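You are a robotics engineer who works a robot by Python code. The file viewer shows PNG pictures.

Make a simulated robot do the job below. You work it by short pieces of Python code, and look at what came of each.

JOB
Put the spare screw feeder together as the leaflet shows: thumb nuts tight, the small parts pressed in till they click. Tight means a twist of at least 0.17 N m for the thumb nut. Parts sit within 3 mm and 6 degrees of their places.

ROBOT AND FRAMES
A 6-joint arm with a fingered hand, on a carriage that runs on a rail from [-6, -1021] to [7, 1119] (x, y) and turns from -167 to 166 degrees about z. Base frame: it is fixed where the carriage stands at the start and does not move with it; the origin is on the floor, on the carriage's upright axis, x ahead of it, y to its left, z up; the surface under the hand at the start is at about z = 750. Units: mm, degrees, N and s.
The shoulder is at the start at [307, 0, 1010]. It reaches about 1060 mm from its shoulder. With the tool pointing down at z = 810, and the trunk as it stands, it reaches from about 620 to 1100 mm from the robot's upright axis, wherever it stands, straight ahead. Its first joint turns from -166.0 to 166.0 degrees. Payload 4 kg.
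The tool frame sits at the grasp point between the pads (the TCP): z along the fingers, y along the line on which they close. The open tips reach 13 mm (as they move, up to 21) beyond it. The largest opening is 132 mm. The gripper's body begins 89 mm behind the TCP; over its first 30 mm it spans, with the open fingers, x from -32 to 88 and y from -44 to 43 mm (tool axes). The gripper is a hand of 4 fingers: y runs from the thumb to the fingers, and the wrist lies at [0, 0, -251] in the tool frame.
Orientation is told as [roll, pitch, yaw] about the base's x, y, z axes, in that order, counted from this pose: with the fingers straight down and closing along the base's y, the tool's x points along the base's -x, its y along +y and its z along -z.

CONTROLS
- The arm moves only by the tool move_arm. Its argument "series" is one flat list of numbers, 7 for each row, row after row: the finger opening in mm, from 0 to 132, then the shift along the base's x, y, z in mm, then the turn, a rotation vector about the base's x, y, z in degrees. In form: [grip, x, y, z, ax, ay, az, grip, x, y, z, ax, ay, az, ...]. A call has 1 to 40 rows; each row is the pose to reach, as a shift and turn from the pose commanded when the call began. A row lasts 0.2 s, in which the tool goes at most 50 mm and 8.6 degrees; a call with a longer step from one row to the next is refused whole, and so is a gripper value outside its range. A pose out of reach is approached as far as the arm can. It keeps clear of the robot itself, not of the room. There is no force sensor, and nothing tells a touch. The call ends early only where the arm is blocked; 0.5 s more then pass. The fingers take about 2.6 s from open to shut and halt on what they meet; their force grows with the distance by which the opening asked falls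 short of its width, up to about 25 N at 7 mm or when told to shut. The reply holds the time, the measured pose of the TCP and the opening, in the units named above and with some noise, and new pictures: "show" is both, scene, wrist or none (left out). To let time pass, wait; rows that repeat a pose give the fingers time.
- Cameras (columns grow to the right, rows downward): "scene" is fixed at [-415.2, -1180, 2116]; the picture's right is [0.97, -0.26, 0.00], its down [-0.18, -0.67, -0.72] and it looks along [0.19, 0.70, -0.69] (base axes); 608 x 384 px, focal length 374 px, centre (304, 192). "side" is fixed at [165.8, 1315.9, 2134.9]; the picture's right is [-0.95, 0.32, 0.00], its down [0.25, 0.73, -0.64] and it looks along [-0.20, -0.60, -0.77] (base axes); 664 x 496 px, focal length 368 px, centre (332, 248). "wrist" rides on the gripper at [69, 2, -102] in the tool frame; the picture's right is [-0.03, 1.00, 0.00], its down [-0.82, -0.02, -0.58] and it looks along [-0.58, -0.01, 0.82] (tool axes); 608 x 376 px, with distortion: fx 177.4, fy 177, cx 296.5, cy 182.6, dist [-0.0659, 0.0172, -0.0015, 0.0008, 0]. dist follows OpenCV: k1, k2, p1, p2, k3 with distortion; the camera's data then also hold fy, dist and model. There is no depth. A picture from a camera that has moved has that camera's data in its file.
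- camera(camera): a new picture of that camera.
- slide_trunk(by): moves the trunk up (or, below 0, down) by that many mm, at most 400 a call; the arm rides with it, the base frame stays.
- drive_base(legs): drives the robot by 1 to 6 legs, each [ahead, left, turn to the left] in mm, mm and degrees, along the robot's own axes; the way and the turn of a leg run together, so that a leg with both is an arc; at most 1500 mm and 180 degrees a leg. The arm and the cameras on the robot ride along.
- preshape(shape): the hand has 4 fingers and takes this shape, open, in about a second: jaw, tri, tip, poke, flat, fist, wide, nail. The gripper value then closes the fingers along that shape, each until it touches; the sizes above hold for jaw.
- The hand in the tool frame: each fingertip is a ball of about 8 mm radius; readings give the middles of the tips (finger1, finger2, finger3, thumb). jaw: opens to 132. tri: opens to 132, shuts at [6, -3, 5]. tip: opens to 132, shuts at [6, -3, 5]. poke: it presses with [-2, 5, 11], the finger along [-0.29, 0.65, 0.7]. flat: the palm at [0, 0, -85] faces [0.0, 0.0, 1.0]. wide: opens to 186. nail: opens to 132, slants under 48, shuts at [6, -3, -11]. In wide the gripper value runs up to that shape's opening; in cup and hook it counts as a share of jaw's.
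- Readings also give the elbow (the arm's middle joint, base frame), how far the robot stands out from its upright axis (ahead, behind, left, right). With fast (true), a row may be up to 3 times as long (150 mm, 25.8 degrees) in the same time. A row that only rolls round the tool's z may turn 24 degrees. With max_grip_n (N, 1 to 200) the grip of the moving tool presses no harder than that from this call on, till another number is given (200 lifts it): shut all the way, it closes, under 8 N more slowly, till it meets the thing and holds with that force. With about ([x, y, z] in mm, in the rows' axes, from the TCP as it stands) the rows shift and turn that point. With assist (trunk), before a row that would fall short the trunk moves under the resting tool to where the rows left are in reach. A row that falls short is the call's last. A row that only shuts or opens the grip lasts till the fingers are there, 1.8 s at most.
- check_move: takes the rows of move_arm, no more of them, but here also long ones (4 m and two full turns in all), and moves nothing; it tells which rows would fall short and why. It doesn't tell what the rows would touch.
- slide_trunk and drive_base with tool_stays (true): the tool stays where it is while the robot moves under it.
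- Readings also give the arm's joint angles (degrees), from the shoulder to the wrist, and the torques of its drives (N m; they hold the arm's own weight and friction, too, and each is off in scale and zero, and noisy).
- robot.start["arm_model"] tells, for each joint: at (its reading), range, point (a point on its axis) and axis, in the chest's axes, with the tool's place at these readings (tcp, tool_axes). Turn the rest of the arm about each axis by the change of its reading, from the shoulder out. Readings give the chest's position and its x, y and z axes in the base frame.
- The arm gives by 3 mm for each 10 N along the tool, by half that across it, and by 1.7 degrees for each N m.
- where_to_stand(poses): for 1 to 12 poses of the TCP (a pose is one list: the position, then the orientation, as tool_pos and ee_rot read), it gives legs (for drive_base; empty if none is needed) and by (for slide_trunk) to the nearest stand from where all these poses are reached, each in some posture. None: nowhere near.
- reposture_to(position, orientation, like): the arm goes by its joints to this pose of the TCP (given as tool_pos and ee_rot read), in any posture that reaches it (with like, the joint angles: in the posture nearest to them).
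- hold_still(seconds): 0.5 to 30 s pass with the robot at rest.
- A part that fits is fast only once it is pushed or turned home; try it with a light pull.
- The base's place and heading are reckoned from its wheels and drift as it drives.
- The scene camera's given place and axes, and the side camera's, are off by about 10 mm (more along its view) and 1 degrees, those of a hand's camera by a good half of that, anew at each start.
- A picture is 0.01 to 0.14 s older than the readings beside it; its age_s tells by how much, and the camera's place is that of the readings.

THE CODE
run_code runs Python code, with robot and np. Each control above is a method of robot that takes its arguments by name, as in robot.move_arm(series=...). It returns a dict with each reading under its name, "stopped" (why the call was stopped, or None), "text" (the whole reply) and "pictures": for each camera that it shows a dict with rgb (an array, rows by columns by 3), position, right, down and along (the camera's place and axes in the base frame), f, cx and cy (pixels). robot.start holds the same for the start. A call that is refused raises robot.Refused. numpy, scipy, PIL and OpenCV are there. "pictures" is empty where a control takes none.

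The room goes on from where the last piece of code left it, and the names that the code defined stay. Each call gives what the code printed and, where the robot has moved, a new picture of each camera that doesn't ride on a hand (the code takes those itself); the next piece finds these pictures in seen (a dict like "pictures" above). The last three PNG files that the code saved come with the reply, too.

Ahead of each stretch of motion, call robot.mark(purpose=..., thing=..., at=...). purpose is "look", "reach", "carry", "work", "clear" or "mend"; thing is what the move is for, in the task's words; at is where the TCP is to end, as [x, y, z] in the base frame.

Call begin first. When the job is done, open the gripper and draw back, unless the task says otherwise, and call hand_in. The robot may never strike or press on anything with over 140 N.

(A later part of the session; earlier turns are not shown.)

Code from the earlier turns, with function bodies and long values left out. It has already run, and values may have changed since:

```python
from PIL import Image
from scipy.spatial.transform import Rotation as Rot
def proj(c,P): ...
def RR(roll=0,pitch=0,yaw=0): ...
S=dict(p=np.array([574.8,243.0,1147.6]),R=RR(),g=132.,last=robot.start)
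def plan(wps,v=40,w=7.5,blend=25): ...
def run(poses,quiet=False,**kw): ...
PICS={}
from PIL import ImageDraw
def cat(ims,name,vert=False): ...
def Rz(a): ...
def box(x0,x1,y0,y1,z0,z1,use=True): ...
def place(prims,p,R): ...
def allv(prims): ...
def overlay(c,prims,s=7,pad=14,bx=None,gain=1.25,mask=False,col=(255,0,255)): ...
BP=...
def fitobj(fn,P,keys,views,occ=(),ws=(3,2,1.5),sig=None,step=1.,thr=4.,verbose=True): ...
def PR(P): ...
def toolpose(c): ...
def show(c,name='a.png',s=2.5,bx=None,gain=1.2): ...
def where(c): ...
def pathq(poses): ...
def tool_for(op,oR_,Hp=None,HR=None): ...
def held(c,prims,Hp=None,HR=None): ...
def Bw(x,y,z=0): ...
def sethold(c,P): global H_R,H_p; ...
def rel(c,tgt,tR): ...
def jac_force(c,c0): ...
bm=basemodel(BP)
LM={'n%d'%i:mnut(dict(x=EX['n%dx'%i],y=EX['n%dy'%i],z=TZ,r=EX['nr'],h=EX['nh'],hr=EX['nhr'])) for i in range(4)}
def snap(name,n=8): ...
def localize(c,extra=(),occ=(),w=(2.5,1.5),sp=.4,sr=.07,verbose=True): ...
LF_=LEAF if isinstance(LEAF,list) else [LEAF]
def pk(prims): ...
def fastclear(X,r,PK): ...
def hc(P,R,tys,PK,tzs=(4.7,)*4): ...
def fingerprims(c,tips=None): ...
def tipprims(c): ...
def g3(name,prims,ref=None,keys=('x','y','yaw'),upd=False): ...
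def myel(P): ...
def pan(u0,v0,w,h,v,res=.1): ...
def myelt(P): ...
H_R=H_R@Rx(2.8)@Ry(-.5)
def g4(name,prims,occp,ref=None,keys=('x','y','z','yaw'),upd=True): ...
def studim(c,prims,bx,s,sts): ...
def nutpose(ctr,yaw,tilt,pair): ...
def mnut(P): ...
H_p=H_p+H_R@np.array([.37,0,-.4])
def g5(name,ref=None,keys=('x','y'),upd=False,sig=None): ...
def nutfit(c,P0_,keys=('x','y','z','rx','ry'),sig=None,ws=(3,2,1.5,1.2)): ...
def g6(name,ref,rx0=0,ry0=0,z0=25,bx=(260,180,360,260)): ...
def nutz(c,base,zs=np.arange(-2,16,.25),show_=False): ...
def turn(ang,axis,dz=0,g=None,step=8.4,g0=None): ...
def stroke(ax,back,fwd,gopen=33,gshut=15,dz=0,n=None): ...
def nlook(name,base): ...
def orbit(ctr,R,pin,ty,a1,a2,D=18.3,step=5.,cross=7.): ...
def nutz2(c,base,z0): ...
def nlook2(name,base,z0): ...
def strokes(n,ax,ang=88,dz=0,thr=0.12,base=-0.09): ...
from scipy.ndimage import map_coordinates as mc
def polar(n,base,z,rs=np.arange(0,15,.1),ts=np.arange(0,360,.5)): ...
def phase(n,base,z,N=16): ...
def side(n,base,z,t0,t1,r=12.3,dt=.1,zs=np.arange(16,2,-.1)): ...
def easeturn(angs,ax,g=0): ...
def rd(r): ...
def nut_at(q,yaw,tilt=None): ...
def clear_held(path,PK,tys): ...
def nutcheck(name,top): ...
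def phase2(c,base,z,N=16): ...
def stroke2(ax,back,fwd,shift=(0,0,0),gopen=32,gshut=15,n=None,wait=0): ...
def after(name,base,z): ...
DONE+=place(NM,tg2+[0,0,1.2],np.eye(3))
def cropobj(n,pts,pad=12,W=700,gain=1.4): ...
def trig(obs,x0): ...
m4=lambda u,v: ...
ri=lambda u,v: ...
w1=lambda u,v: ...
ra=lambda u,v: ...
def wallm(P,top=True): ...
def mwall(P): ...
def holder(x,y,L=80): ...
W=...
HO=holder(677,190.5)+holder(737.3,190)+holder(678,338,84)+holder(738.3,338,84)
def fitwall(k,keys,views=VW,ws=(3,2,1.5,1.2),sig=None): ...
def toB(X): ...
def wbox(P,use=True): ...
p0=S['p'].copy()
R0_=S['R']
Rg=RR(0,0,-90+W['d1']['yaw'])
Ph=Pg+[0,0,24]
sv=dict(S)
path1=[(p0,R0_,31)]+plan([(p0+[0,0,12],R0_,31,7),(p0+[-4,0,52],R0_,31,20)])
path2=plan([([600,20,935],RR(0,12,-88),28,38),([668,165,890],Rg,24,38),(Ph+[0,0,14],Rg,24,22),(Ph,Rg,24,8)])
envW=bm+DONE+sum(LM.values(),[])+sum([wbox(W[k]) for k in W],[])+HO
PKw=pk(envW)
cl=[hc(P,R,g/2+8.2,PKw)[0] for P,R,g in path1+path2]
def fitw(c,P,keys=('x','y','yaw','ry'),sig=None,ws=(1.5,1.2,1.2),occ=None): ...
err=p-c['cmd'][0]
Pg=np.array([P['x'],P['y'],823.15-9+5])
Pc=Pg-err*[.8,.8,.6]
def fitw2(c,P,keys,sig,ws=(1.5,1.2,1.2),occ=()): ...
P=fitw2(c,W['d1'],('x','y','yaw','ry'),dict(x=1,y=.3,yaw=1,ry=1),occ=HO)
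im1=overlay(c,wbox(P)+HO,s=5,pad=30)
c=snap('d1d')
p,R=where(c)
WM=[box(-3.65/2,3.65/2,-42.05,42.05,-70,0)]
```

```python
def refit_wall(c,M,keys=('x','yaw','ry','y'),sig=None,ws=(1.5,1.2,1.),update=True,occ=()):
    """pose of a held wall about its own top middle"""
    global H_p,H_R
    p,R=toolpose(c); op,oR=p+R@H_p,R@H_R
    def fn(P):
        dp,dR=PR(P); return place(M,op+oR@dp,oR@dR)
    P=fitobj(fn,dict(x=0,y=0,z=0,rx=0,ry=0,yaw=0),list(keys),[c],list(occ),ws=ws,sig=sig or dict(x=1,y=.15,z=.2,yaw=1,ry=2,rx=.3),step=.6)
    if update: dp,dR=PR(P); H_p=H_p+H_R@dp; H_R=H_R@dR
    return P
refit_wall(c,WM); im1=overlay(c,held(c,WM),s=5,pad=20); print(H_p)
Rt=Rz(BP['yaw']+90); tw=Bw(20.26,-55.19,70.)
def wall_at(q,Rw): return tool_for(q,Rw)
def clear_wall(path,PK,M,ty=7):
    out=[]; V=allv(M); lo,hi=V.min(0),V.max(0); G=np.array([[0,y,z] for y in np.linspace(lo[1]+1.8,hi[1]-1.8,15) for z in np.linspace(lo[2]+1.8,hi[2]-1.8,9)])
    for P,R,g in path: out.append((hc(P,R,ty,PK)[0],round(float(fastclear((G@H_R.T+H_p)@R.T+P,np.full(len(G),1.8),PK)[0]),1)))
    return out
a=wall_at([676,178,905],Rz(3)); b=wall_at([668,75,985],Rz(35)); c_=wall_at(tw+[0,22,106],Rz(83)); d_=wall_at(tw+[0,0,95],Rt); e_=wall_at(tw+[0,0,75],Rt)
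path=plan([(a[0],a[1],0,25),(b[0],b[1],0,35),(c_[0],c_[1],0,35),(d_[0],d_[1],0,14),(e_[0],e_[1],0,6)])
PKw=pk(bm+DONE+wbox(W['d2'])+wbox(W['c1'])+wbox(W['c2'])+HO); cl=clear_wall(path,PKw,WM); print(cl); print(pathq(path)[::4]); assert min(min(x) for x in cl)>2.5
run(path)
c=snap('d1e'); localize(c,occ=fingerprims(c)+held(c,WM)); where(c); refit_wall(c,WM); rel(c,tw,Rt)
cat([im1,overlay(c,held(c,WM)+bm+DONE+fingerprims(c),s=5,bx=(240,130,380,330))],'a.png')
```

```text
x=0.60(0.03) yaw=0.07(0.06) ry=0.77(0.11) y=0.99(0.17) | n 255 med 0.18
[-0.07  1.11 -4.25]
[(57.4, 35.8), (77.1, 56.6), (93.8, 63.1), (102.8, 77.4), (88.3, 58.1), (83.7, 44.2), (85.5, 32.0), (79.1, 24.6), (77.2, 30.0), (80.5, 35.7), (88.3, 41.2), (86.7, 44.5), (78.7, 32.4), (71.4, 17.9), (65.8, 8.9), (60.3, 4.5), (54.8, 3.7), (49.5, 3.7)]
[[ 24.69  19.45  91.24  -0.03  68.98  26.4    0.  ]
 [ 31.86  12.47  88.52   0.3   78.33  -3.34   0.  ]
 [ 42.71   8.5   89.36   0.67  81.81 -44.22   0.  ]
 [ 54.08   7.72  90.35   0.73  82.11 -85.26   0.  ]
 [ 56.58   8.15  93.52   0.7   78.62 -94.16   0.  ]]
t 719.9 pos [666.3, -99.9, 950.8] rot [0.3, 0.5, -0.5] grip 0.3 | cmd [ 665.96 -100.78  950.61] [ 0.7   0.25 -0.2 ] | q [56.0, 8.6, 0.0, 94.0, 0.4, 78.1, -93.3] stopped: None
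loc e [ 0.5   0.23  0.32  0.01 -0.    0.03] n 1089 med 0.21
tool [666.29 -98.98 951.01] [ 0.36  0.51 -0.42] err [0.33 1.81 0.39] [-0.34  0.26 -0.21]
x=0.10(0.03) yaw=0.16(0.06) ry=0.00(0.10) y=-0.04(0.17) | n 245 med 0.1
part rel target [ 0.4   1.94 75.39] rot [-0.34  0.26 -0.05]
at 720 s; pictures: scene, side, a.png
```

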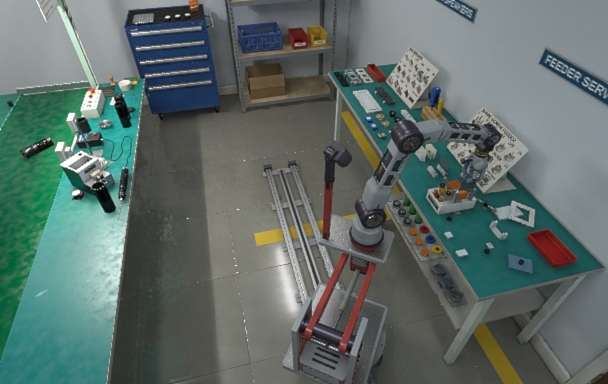

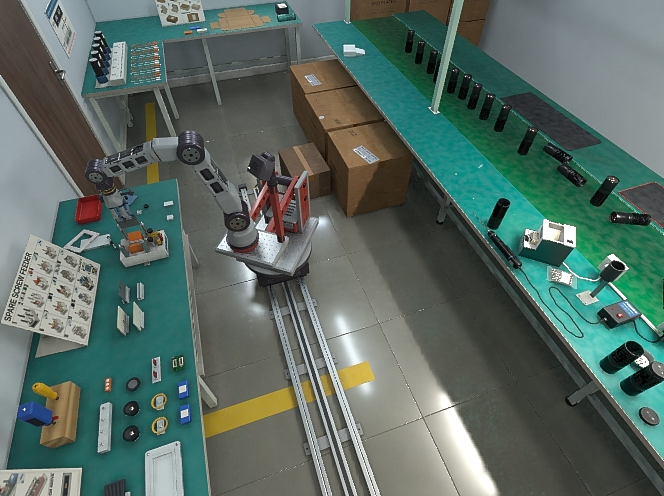

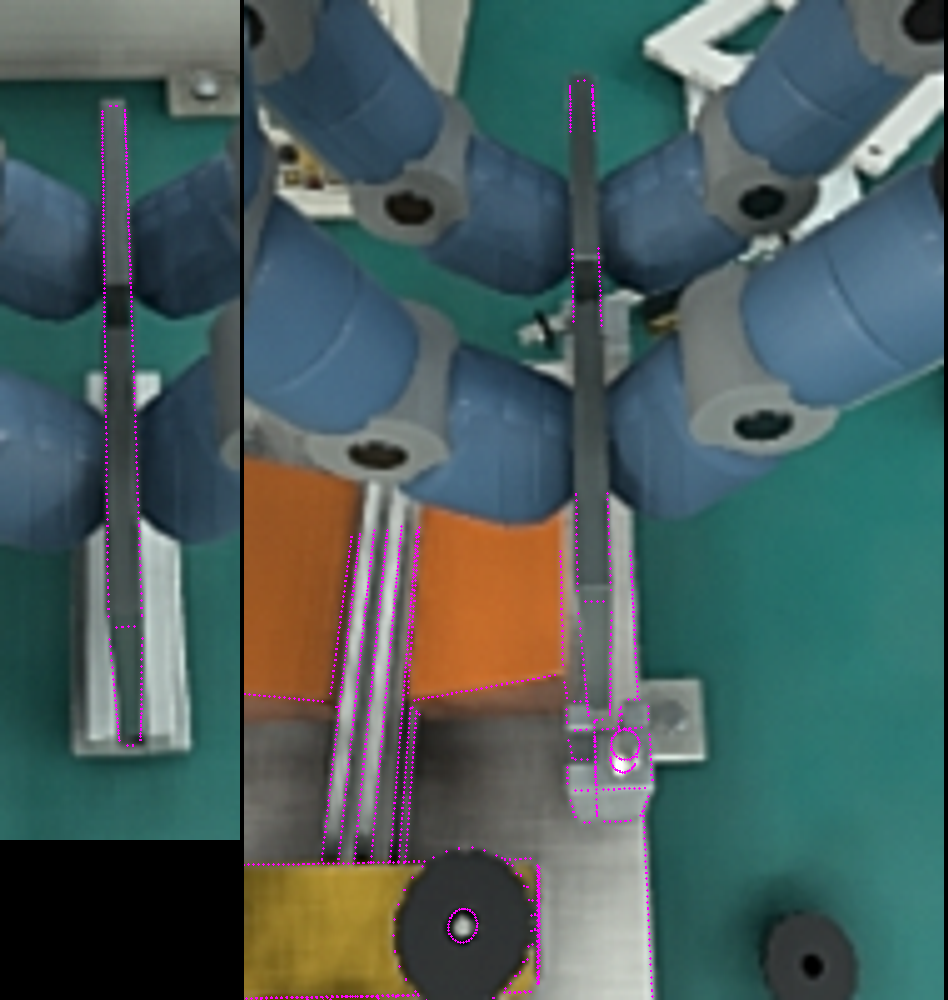

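```python
import matplotlib; matplotlib.use('Agg'); import matplotlib.pyplot as plt
def wprof(c,Hp,HR,L=84.1,H=70):
    p,R=toolpose(c); op,oR=p+R@Hp,R@HR; sg=np.sign((oR.T@(c['position']-op))[1]); g=c['rgb'].astype(float)
    s1=np.arange(-L/2-6,L/2+6,.1); s2=np.arange(-8,H+25,.25)
    def samp(X):
        o=0
        for dx in(-.8,0,.8): uv=proj(c,op+(X+[dx,0,0])@oR.T); o=o+np.stack([mc(g[...,k],[uv[:,1],uv[:,0]],order=3) for k in range(3)],-1)
        return o/3
    return s1,samp(np.c_[0*s1,sg*s1,0*s1]),s2,samp(np.c_[0*s2,0*s2+sg*L/2,-s2])
try:
    fig,axs=plt.subplots(2,1,figsize=(14,8))
    for n in('d1c','d1d','d1e'):
        s1,a,s2,b=wprof(PICS[n],H_p,H_R); axs[0].plot(s1,a.mean(1),label=n); axs[1].plot(s2,b.mean(1))
    for x in(-42.05,-3.55,3.55,42.05): axs[0].axvline(x,c='k',lw=.5)
    for x in(0,70): axs[1].axvline(x,c='k',lw=.5)
    axs[0].legend(); axs[0].set_xticks(range(-48,49,4)); plt.tight_layout(); plt.savefig('a.png',dpi=100); plt.close()
except Exception as e: print(e)
print(H_p)
```

```text
Traceback (most recent call last):
  File "code241", line 1, in <module>
    import matplotlib; matplotlib.use('Agg'); import matplotlib.pyplot as plt
    ^^^^^^^^^^^^^^^^^
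ModuleNotFoundError: No module named 'matplotlib'
at 720 s; pictures: none, as the robot has not moved
```

```python
def wprof(c,Hp,HR,L=84.1,H=70):
    p,R=toolpose(c); op,oR=p+R@Hp,R@HR; sg=np.sign((oR.T@(c['position']-op))[1]); g=c['rgb'].astype(float)
    s1=np.arange(-L/2-6,L/2+6,.1); s2=np.arange(-8,H+25,.25)
    def samp(X):
        o=0
        for dx in(-.8,0,.8): uv=proj(c,op+(X+[dx,0,0])@oR.T); o=o+np.stack([mc(g[...,k],[uv[:,1],uv[:,0]],order=3) for k in range(3)],-1)
        return o/3
    return s1,samp(np.c_[0*s1,sg*s1,0*s1]),s2,samp(np.c_[0*s2,0*s2+sg*L/2,-s2])
def plot(curves,marks,Wd=1400,Ht=380):
    I=Image.new('RGB',(Wd,Ht),'white'); d=ImageDraw.Draw(I); x0=min(x.min() for x,y in curves); x1=max(x.max() for x,y in curves); y0=min(y.min() for x,y in curves); y1=max(y.max() for x,y in curves)
    X=lambda x:(x-x0)/(x1-x0)*(Wd-1)
    for m in np.arange(np.ceil(x0),x1): d.line([X(m),Ht-6,X(m),Ht],fill='gray'); (m%5==0) and d.text((X(m)-5,Ht-18),'%d'%m,fill='black')
    for m in marks: d.line([X(m),0,X(m),Ht],fill='gray')
    for (x,y),col in zip(curves,('red','green','blue','black','orange')): d.line(list(zip(X(x),(Ht-22)*(1-(y-y0)/(y1-y0)))),fill=col)
    return I
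def wplot(names,L=84.1,nw=7.1):
    pr=[wprof(PICS[n],H_p,H_R,L) for n in names]
    return cat([plot([(q[0],q[1][:,0]) for q in pr],(-L/2,-nw/2,nw/2,L/2)),plot([(q[2],q[3][:,0]) for q in pr],(0,70))],None,True)
wplot(['d1c','d1d','d1e']).save('a.png'); print(H_p)
```

```text
[-0.11  1.22 -4.25]
at 720 s; pictures: a.png
```

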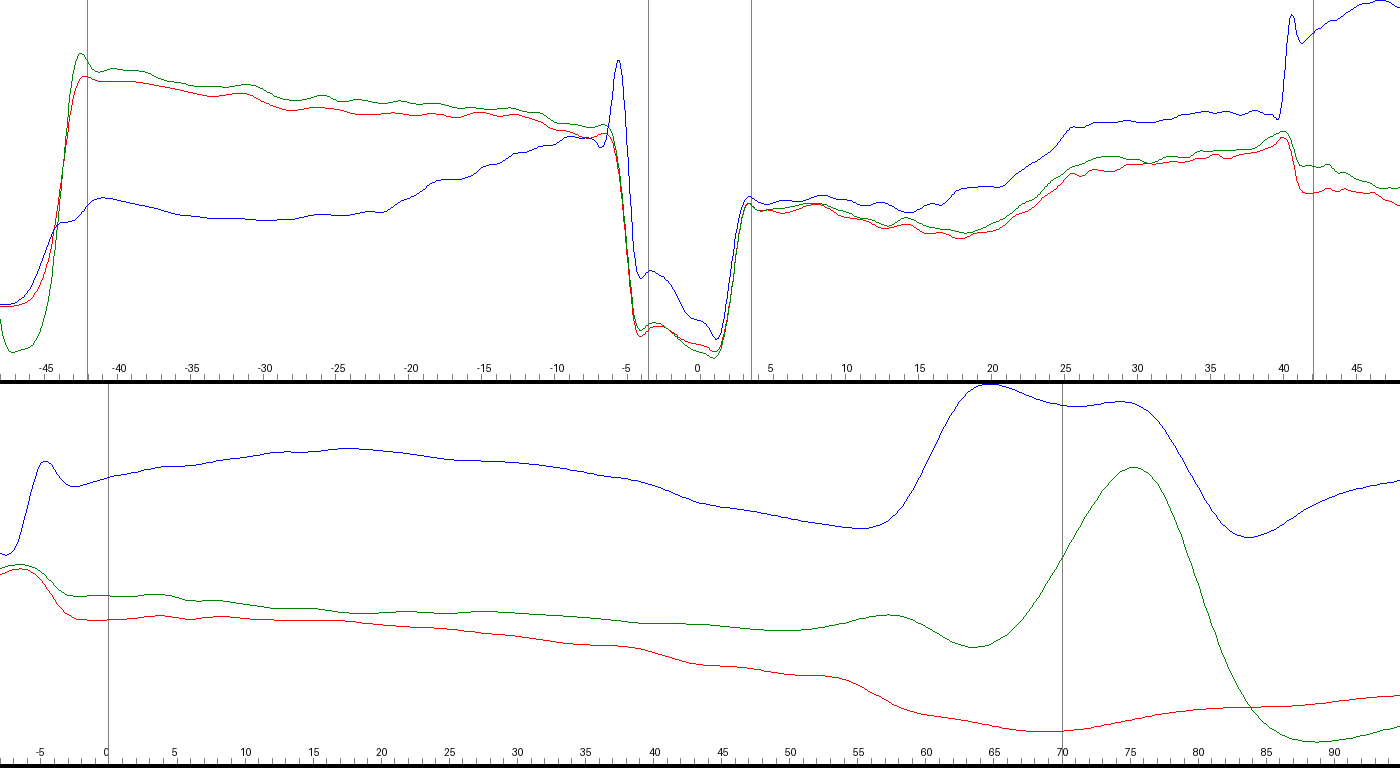

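```python
H_p=H_p+[-1.45,0,0]
def corners(c,tw,Rt,L=84.2,H=70):
    p,R=toolpose(c); op,oR=p+R@H_p,R@H_R; out=[]
    for s in(-1,1): out.append(Rt.T@(op+oR@[0,s*L/2,-H]-(tw+Rt@[0,s*L/2,-H])))
    a=np.degrees(Rot.from_matrix(Rt.T@oR).as_rotvec()); t=Rt.T@(op-tw); print('lower corners (across, along, up)',np.round(out,2).tolist(),'top',t.round(2),'rot',a.round(2)); return np.array(out),a
def wall_fix(c,tw,Rt,dz,H=70,gain=.8):
    """commanded pose that puts the held wall dz over its place"""
    p,R=toolpose(c); Pd,Rd=tool_for(tw+[0,0,dz],Rt); dR=Rot.from_matrix(Rd@R.T).as_rotvec(); dp=Pd-p
    return c['cmd'][0]+dp*[gain,gain,1],Rot.from_rotvec(dR*gain).as_matrix()@c['cmd'][1]
corners(c,tw,Rt)
Pn,Rn=wall_fix(c,tw,Rt,71.6)
run(plan([(Pn,Rn,0,1.6)]),quiet=True)
c=snap('d1f'); localize(c,occ=fingerprims(c)+held(c,WM)); where(c); refit_wall(c,WM,keys=('x','yaw','ry')); corners(c,tw,Rt)
cat([overlay(c,held(c,WM)+bm+DONE+fingerprims(c),s=12,bx=(285,235,340,305)),show(c,None,12,(285,235,340,305),1.3)],'a.png')
```

```text
lower corners (across, along, up) [[1.48, -1.52, 75.19], [1.55, -1.52, 75.57]] top [ 1.93 -1.84 75.37] rot [ 0.26  0.34 -0.05]
loc e [0.14 0.11 0.16 0.02 0.   0.01] n 1088 med 0.2
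tool [ 665.01 -100.42  947.29] [ 0.87  0.42 -0.36] err [0.51 1.89 0.47] [-0.1   0.38 -0.2 ]
x=0.01(0.03) yaw=0.01(0.07) ry=-0.03(0.09) | n 260 med 0.11
lower corners (across, along, up) [[0.71, -0.35, 71.55], [0.69, -0.35, 71.79]] top [ 0.46 -0.56 71.67] rot [ 0.17 -0.19  0.01]
at 721 s; pictures: scene, side, a.png
```

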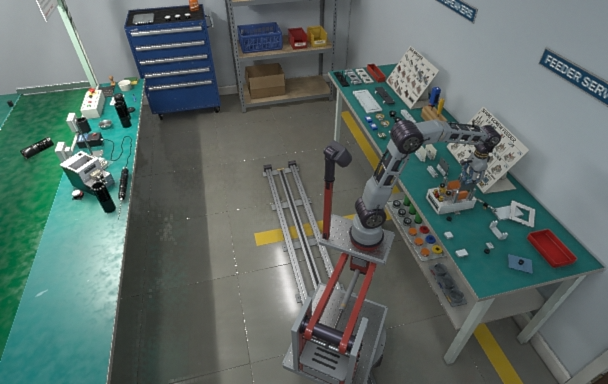

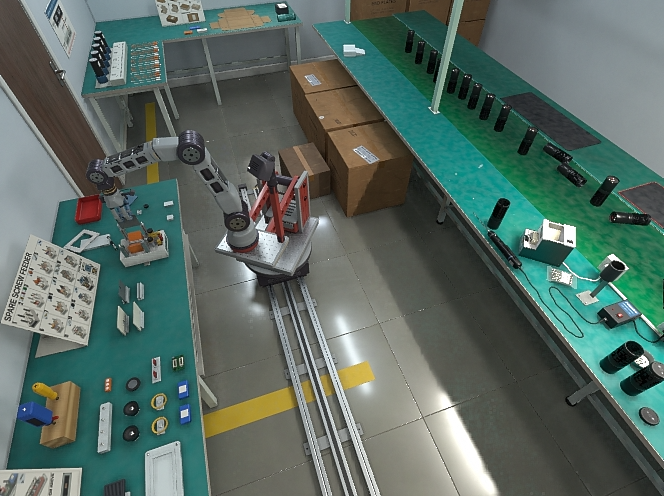

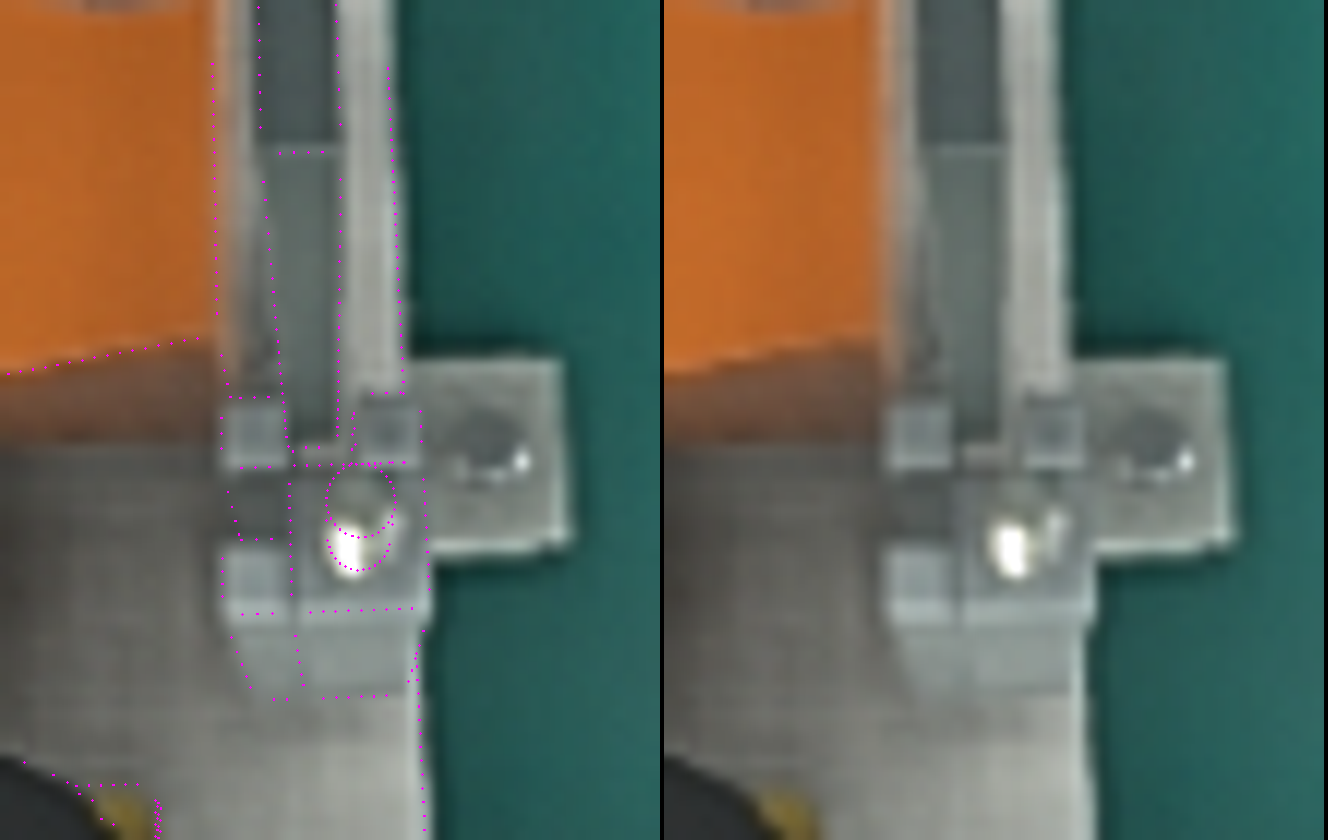

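```python
c0=c
Pn=S['p']+[-.45,-.55,-.4]
run([(Pn,S['R'],0)]+[(Pn+[0,0,-1.1*k],S['R'],0) for k in range(1,7)],quiet=True)
c=snap('d1g'); localize(c,occ=fingerprims(c)+held(c,WM)); where(c); refit_wall(c,WM,keys=('x','yaw','ry')); corners(c,tw,Rt); print(c['tq'],jac_force(c,c0),c['tips'])
cat([overlay(c,held(c,WM)+bm+DONE+fingerprims(c),s=6,bx=(265,135,360,305)),show(c,None,12,(285,235,340,305),1.3)],'a.png')
```

```text
loc e [ 0.69 -0.17 -0.03  0.01 -0.06  0.  ] n 1113 med 0.2
tool [ 664.08 -102.28  940.02] [ 0.85  0.45 -0.37] err [0.03 0.58 0.19] [-0.12  0.41 -0.21]
x=-0.08(0.04) yaw=0.07(0.07) ry=-0.60(0.12) | n 249 med 0.12
lower corners (across, along, up) [[-0.48, 0.61, 64.26], [-0.58, 0.61, 64.55]] top [-1.48  0.36 64.4 ] rot [ 0.2  -0.78  0.07]
[1.16, -13.54, 0.43, -8.98, -0.07, 0.04, -0.13] [-0.35  0.36  0.37] [[17.8, 8.0, 4.1], [-17.8, 7.8, 4.6], [-18.2, -5.8, 4.0], [17.1, -5.8, 4.4]]
at 722 s; pictures: scene, side, a.png
```

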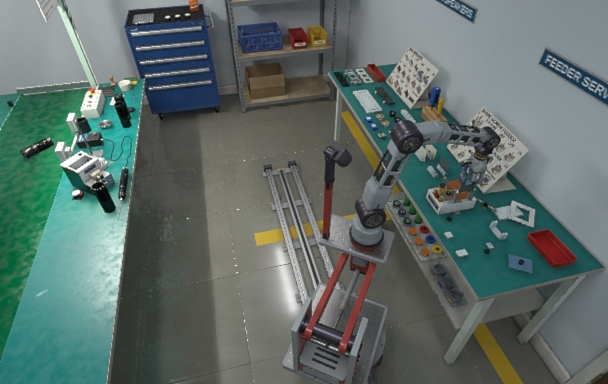

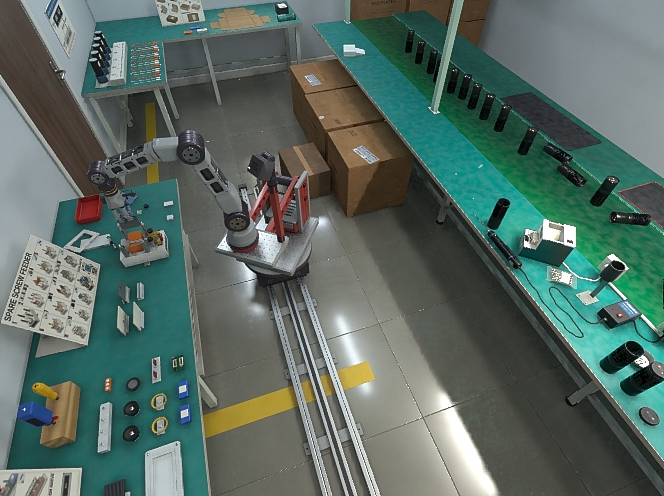

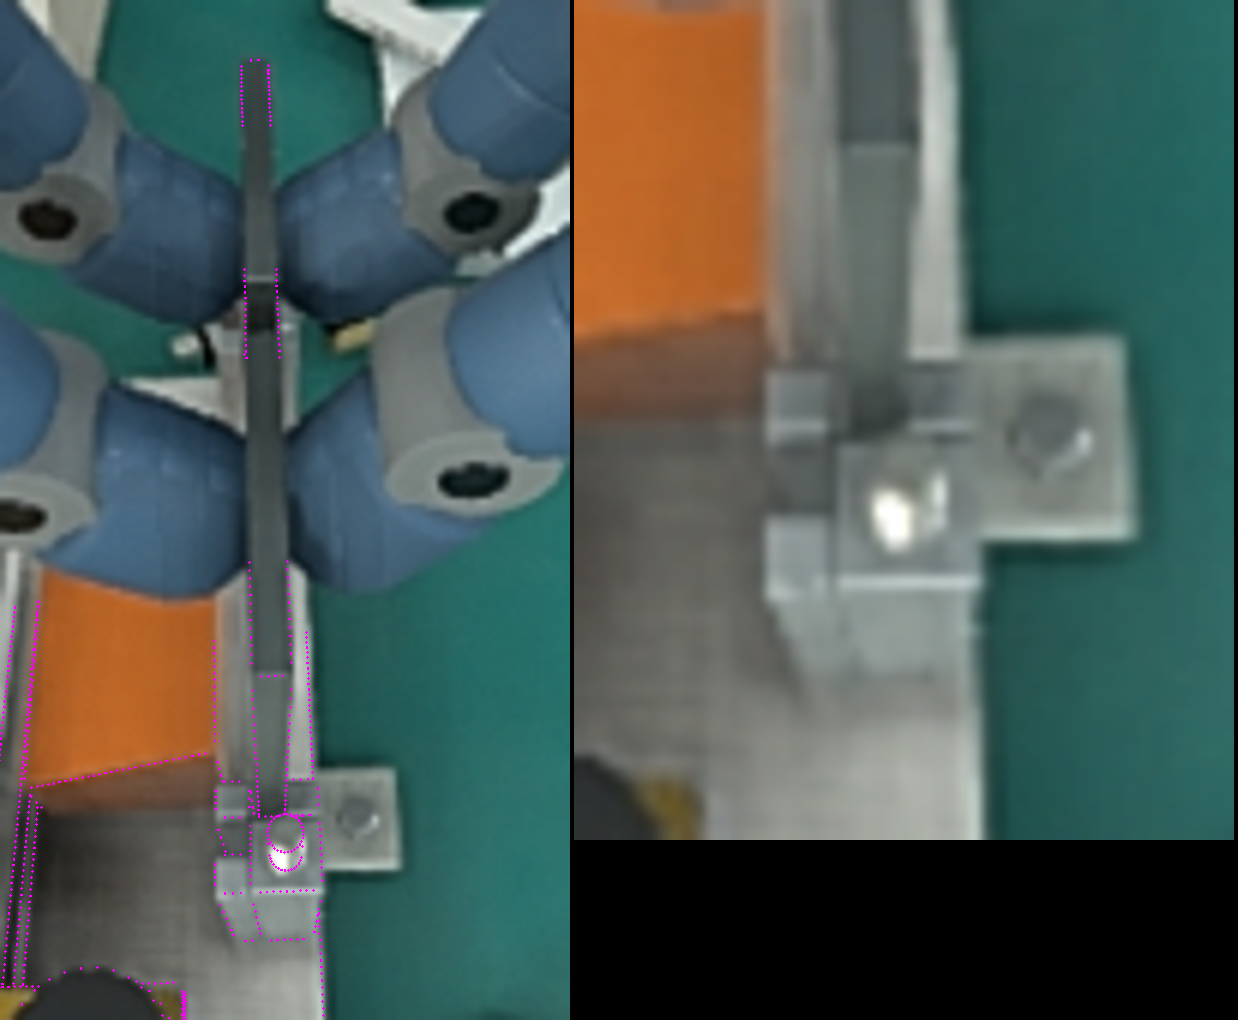

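```python
run(plan([(S['p']+[.15,.5,-6],None,0,2),(S['p']+[.15,.6,-36],None,0,3)]),quiet=True)
c=snap('d1h'); localize(c,occ=fingerprims(c)+held(c,WM)); where(c); refit_wall(c,WM,keys=('x','yaw','ry'),occ=bm); cs,a=corners(c,tw,Rt); print(c['tq'],jac_force(c,c0),c['tips'])
cat([overlay(c,held(c,WM)+bm+DONE+fingerprims(c),s=5,bx=(255,135,370,305)),wplot(['d1g','d1h']).resize((900,490))],'a.png')
```

```text
loc e [ 1.    0.   -0.13 -0.02 -0.07 -0.02] n 1199 med 0.24
tool [ 664.5  -100.78  903.26] [ 0.83  0.4  -0.41] err [ 0.3   1.47 -0.57] [-0.14  0.36 -0.24]
x=0.06(0.03) yaw=-0.06(0.07) ry=-0.14(0.22) | n 213 med 0.12
lower corners (across, along, up) [[1.15, 0.14, 27.53], [1.19, 0.14, 27.76]] top [ 0.07 -0.05 27.64] rot [ 0.15 -0.9  -0.03]
[0.53, -13.78, 0.41, -8.56, -0.02, 0.06, -0.08] [-0.09 -0.2   0.44] [[17.8, 8.0, 4.1], [-17.8, 7.8, 4.6], [-18.2, -5.8, 4.0], [17.1, -5.8, 4.4]]
at 726 s; pictures: scene, side, a.png
```

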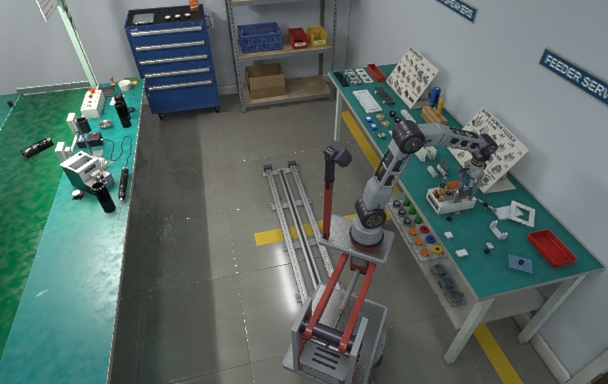

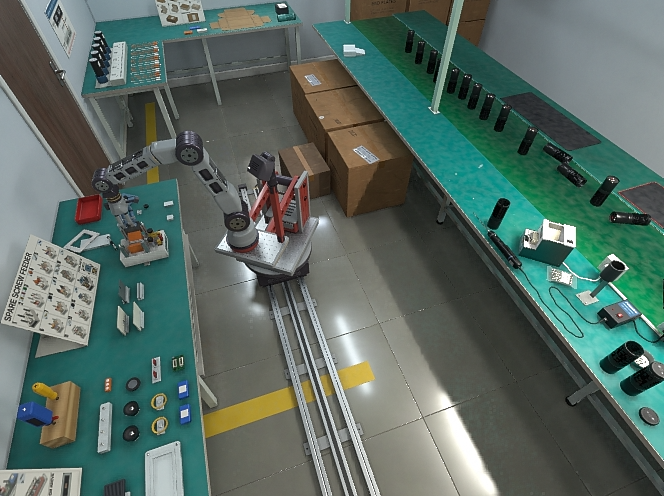

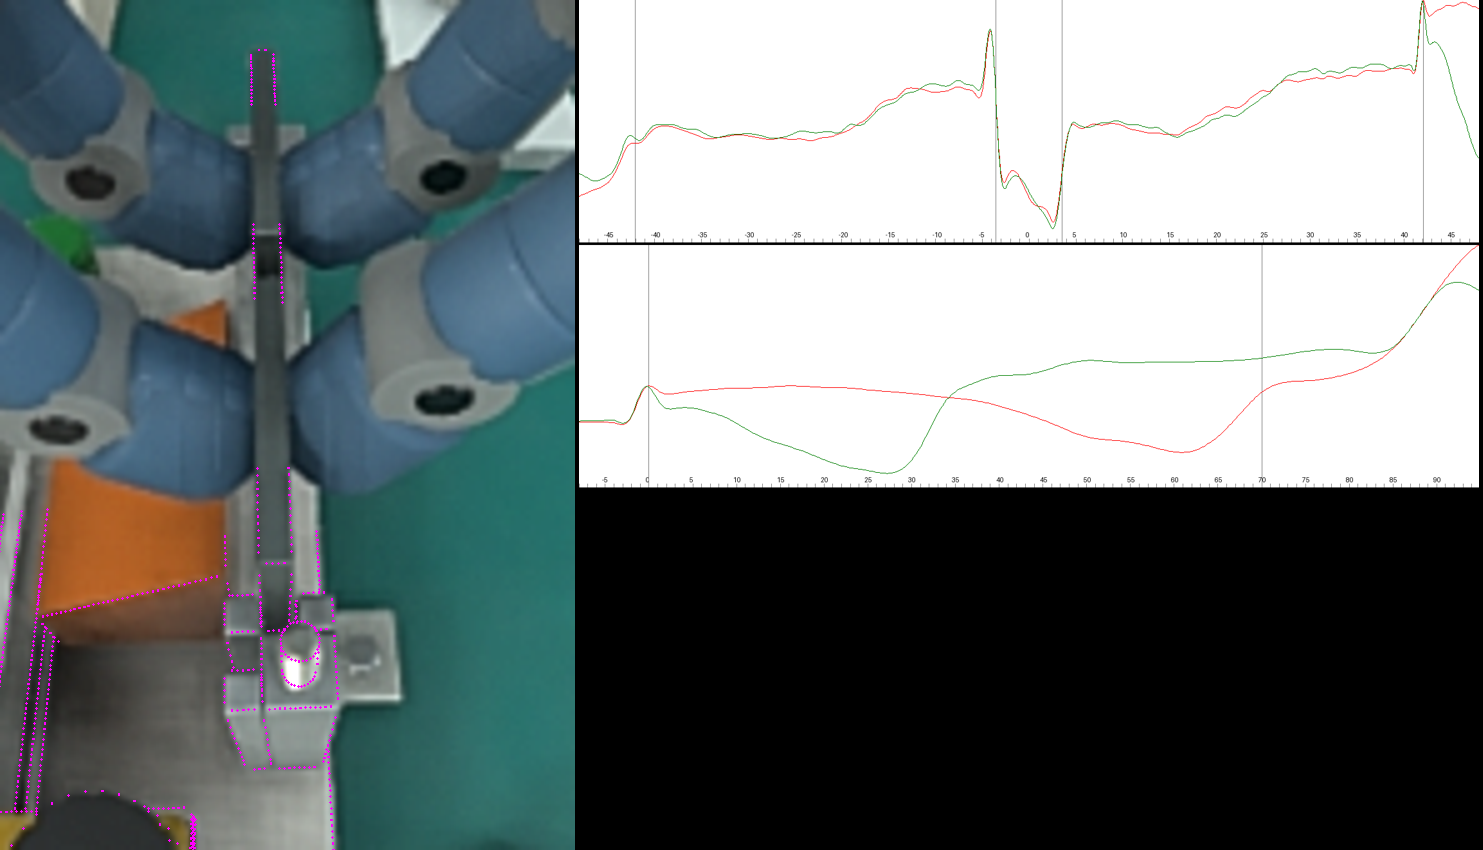

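```python
c0=c
run(plan([(S['p']+[0,0,-24],None,0,3),(S['p']+[0,0,-29],None,0,1.7)]),quiet=True)
c=snap('d1i'); localize(c,occ=fingerprims(c)+held(c,WM)); where(c); cs,a=corners(c,tw,Rt); print(c['tq'],jac_force(c,c0),c['tips'])
cat([overlay(c,held(c,WM)+bm+DONE+fingerprims(c),s=5,bx=(255,135,370,305)),wplot(['d1h','d1i']).resize((900,490))],'a.png')
```

```text
loc e [ 0.85  0.1   0.3   0.01 -0.02 -0.02] n 1265 med 0.23
tool [ 664.52 -101.22  874.66] [ 0.87  0.38 -0.38] err [ 0.32  1.03 -0.16] [-0.1   0.34 -0.22]
lower corners (across, along, up) [[0.77, 0.1, -1.05], [0.77, 0.1, -0.85]] top [-0.38 -0.07 -0.96] rot [ 0.13 -0.94 -0.  ]
[0.58, -12.83, 0.41, -7.09, -0.03, 0.19, -0.07] [ 0.74 -0.02  2.54] [[17.8, 8.0, 4.1], [-18.3, 7.4, 3.3], [-18.2, -5.8, 4.0], [17.1, -5.8, 4.4]]
at 728 s; pictures: scene, side, a.png
```

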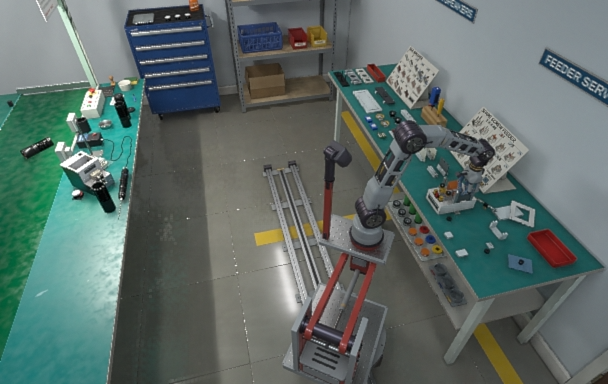

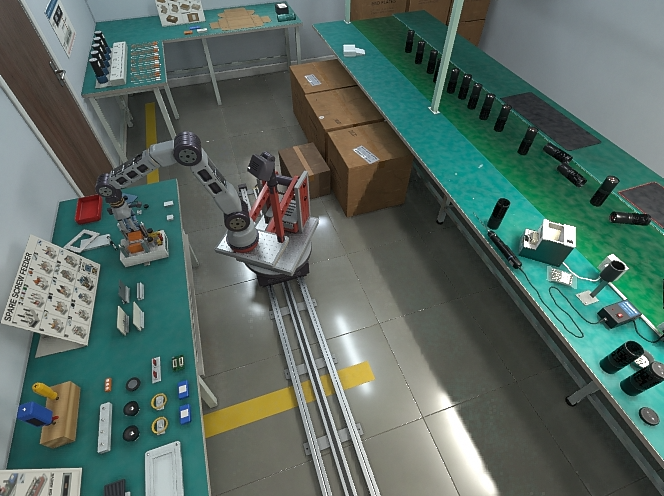

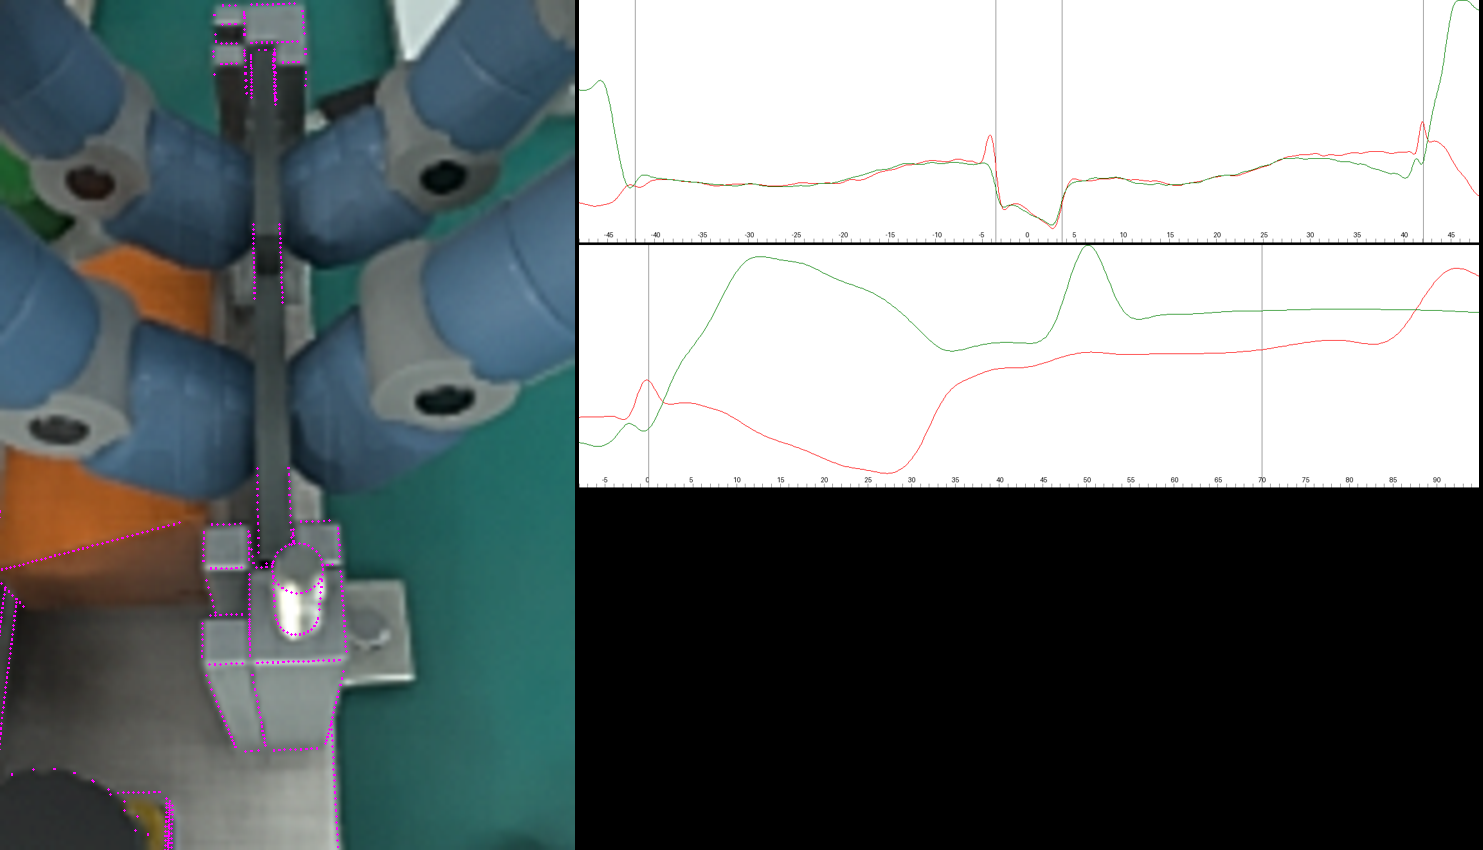

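```python
WR=place([box(-1.83,1.83,-42.1,42.1,-69.3,0)],Bw(20.26,-55.19,69.3),Rt); DONE+=WR
p0=S['p'].copy(); R0_=S['R']
Rg=RR(0,0,-90+W['d2']['yaw']); Pg=np.array([W['d2']['x']-.2,W['d2']['y'],823.15-9+5]); Ph=Pg+[0,-1,25]
sv=dict(S); S['g']=20
path1=[(p0,R0_,20)]+plan([(p0+[0,0,14],R0_,20,7),(p0+[0,2,45],R0_,20,18)])
S['p'],S['R'],S['g']=path1[-1]
path2=plan([([690,10,945],RR(0,0,-35),22,35),([730,165,892],RR(0,0,-86),24,35),(Ph+[0,0,14],Rg,24,20),(Ph,Rg,24,8)])
S.update(sv)
LFp=LF_ if isinstance(LF_,list) else [LF_]
envW=bm+DONE+sum([wbox(W[k]) for k in('d2','c1','c2')],[])+HO+LFp; PKw=pk(envW)
cl=[hc(P,R,g/2+8.2,PKw)[0] for P,R,g in path1+path2]; print(cl); print(pathq(path1+path2)[::4]); assert min(cl)>1.5
robot.mark(purpose='clear',thing='side wall',at=[float(x) for x in path1[-1][0]])
run(path1,quiet=True)
robot.mark(purpose='reach',thing='side wall',at=[float(x) for x in Pg])
r=run(path2)
c=snap('d2a'); localize(c,occ=fingerprims(c)+wbox(W['d2'])+wbox(W['c1'])+wbox(W['c2'])+HO); where(c); P=fitw(c,W['d2'])
overlay(c,wbox(P)+wbox(W['c1'])+wbox(W['c2'])+HO+fingerprims(c)+bm+DONE,s=2.3,bx=(0,0,608,376)).save('a.png')
```

```text
[5.9, 5.9, 6.5, 16.5, 27.6, 30.6, 42.5, 40.6, 34.3, 35.8, 31.6, 27.9, 37.4, 55.1, 70.8, 63.2, 56.0, 42.0, 29.3, 22.1, 16.4]
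[[ 56.92  10.07 103.73   1.06  66.32 -94.83   0.  ]
 [ 56.68   8.55  98.67   1.01  72.9  -94.46   0.  ]
 [ 45.56  11.19  92.04   0.17  76.72 -54.33   0.  ]
 [ 36.37  16.94  87.03   0.01  76.03 -16.35   0.  ]
 [ 28.81  24.64  80.12   0.01  75.24  19.66   0.  ]
 [ 26.95  28.3   81.5    0.01  70.21  25.73   0.  ]]
t 734.1 pos [739.0, 191.5, 842.9] rot [-0.3, 0.5, -90.0] grip 22.3 | cmd [737.36 190.18 844.15] [  0.     0.   -90.33] | q [27.0, 28.7, 0.0, 81.1, 0.6, 70.2, 25.2] stopped: None
loc e [-0.22  0.25 -0.37  0.06 -0.02 -0.03] n 316 med 0.16
tool [737.75 192.18 842.59] [ -0.23   0.59 -90.03] err [ 0.39  2.   -1.56] [0.59 0.23 0.3 ]
x=737.37(0.04) y=190.69(0.36) yaw=-0.32(0.08) ry=-0.48(0.17) | n 350 med 0.11
at 734 s; pictures: scene, side, a.png
```

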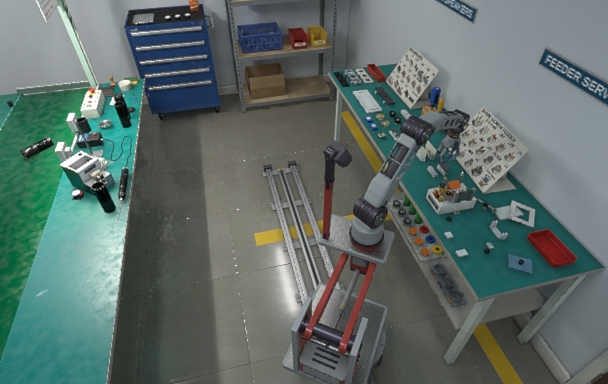

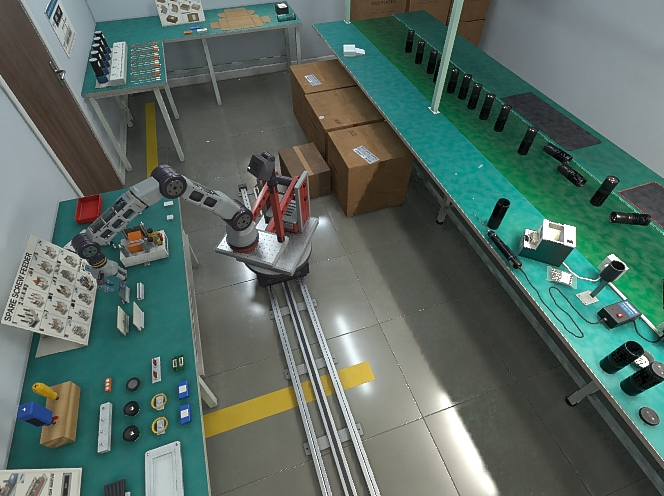

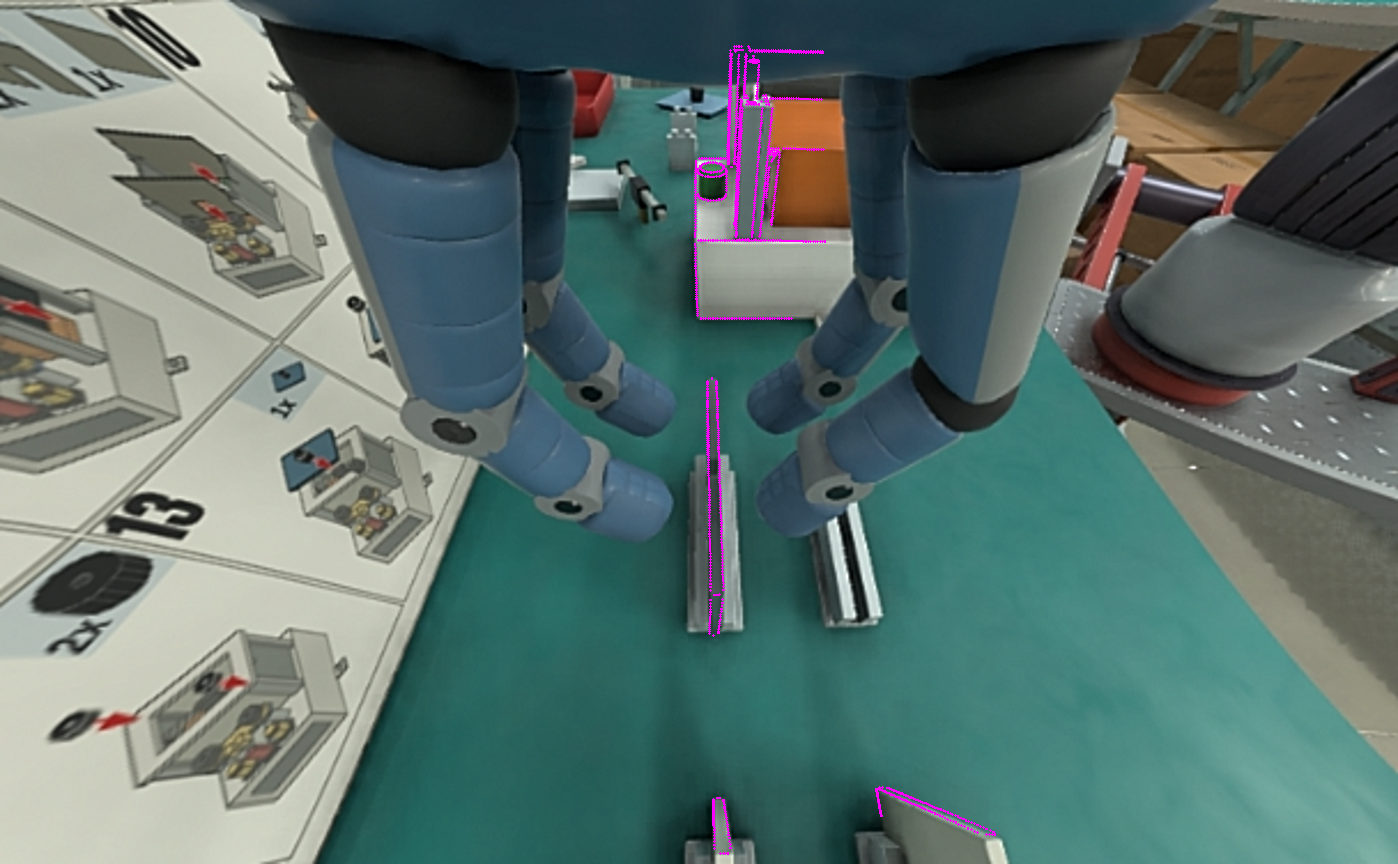

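```python
def others(k): return sum([wbox(W[j]) for j in W if j not in GONE],[])+HO
GONE={'d1'}
p,R=toolpose(c); err=p-c['cmd'][0]
Pg=np.array([P['x']-.3,P['y'],823.15-9+5]); Pc=Pg-err*[.8,.8,.6]
run(plan([(Pc+[0,0,8],Rg,22,6),(Pc,Rg,20,4)]),quiet=True)
c=snap('d2b'); localize(c,occ=fingerprims(c)+others('d2')); p,R=where(c); P=fitw(c,W['d2']); o=R.T@(PR(P)[0]-p); print(o,c['tips'])
assert abs(o[1])<1.5
sethold(c,P)
run([(S['p'],S['R'],0)]*2,max_grip_n=18)
robot.mark(purpose='carry',thing='side wall',at=[float(x) for x in Bw(20.26,55.19,65)])
run(plan([(S['p']+[0,0,8],None,0,4),(S['p']+[0,0,26],None,0,7)]),quiet=True); GONE.add('d2')
c=snap('d2d'); localize(c,occ=fingerprims(c)+others('d2')+held(c,WM)); p,R=where(c); print(c['tips'])
refit_wall(c,WM,keys=('x','yaw','ry'),ws=(2,1.5,1.2,1)); print(H_p)
cat([overlay(c,held(c,WM),s=5,pad=20),wplot(['d2b','d2d']).resize((1100,600))],'a.png')
```

```text
loc e [-0.24  0.14 -0.47  0.06 -0.   -0.03] n 254 med 0.17
tool [736.45 191.05 818.26] [ -0.27   0.55 -90.  ] err [-0.31  1.96 -1.82] [0.55 0.27 0.33]
x=737.21(0.03) y=190.50(0.20) yaw=-0.36(0.05) ry=-1.05(0.11) | n 415 med 0.11
[-0.5   0.74 -4.9 ] [[18.1, 18.1, 5.0], [-17.8, 18.1, 5.1], [-17.3, -18.1, 4.5], [18.2, -17.8, 4.5]]
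hold [-0.5   0.74 -4.9 ] [  0.55  -1.32 -89.66]
t 737.0 pos [736.4, 190.5, 818.6] rot [-0.3, 0.5, -90.0] grip 0.1 | cmd [736.76 189.09 820.09] [  0.     0.   -90.33] | q [27.0, 29.4, 0.0, 83.7, 0.6, 66.9, 25.1] stopped: None
loc e [ 0.02  0.27 -0.26  0.05  0.    0.  ] n 305 med 0.19
tool [736.58 190.87 844.64] [ -0.26   0.2  -90.43] err [-0.18  1.78 -1.45] [ 0.21  0.26 -0.1 ]
[[17.8, 7.1, 5.6], [-17.8, 7.3, 5.3], [-17.8, -7.4, 4.7], [17.6, -6.2, 5.0]]
x=-0.29(0.03) yaw=-0.26(0.04) ry=0.51(0.04) | n 366 med 0.1
[-0.5   0.45 -4.89]
at 739 s; pictures: scene, side, a.png
```

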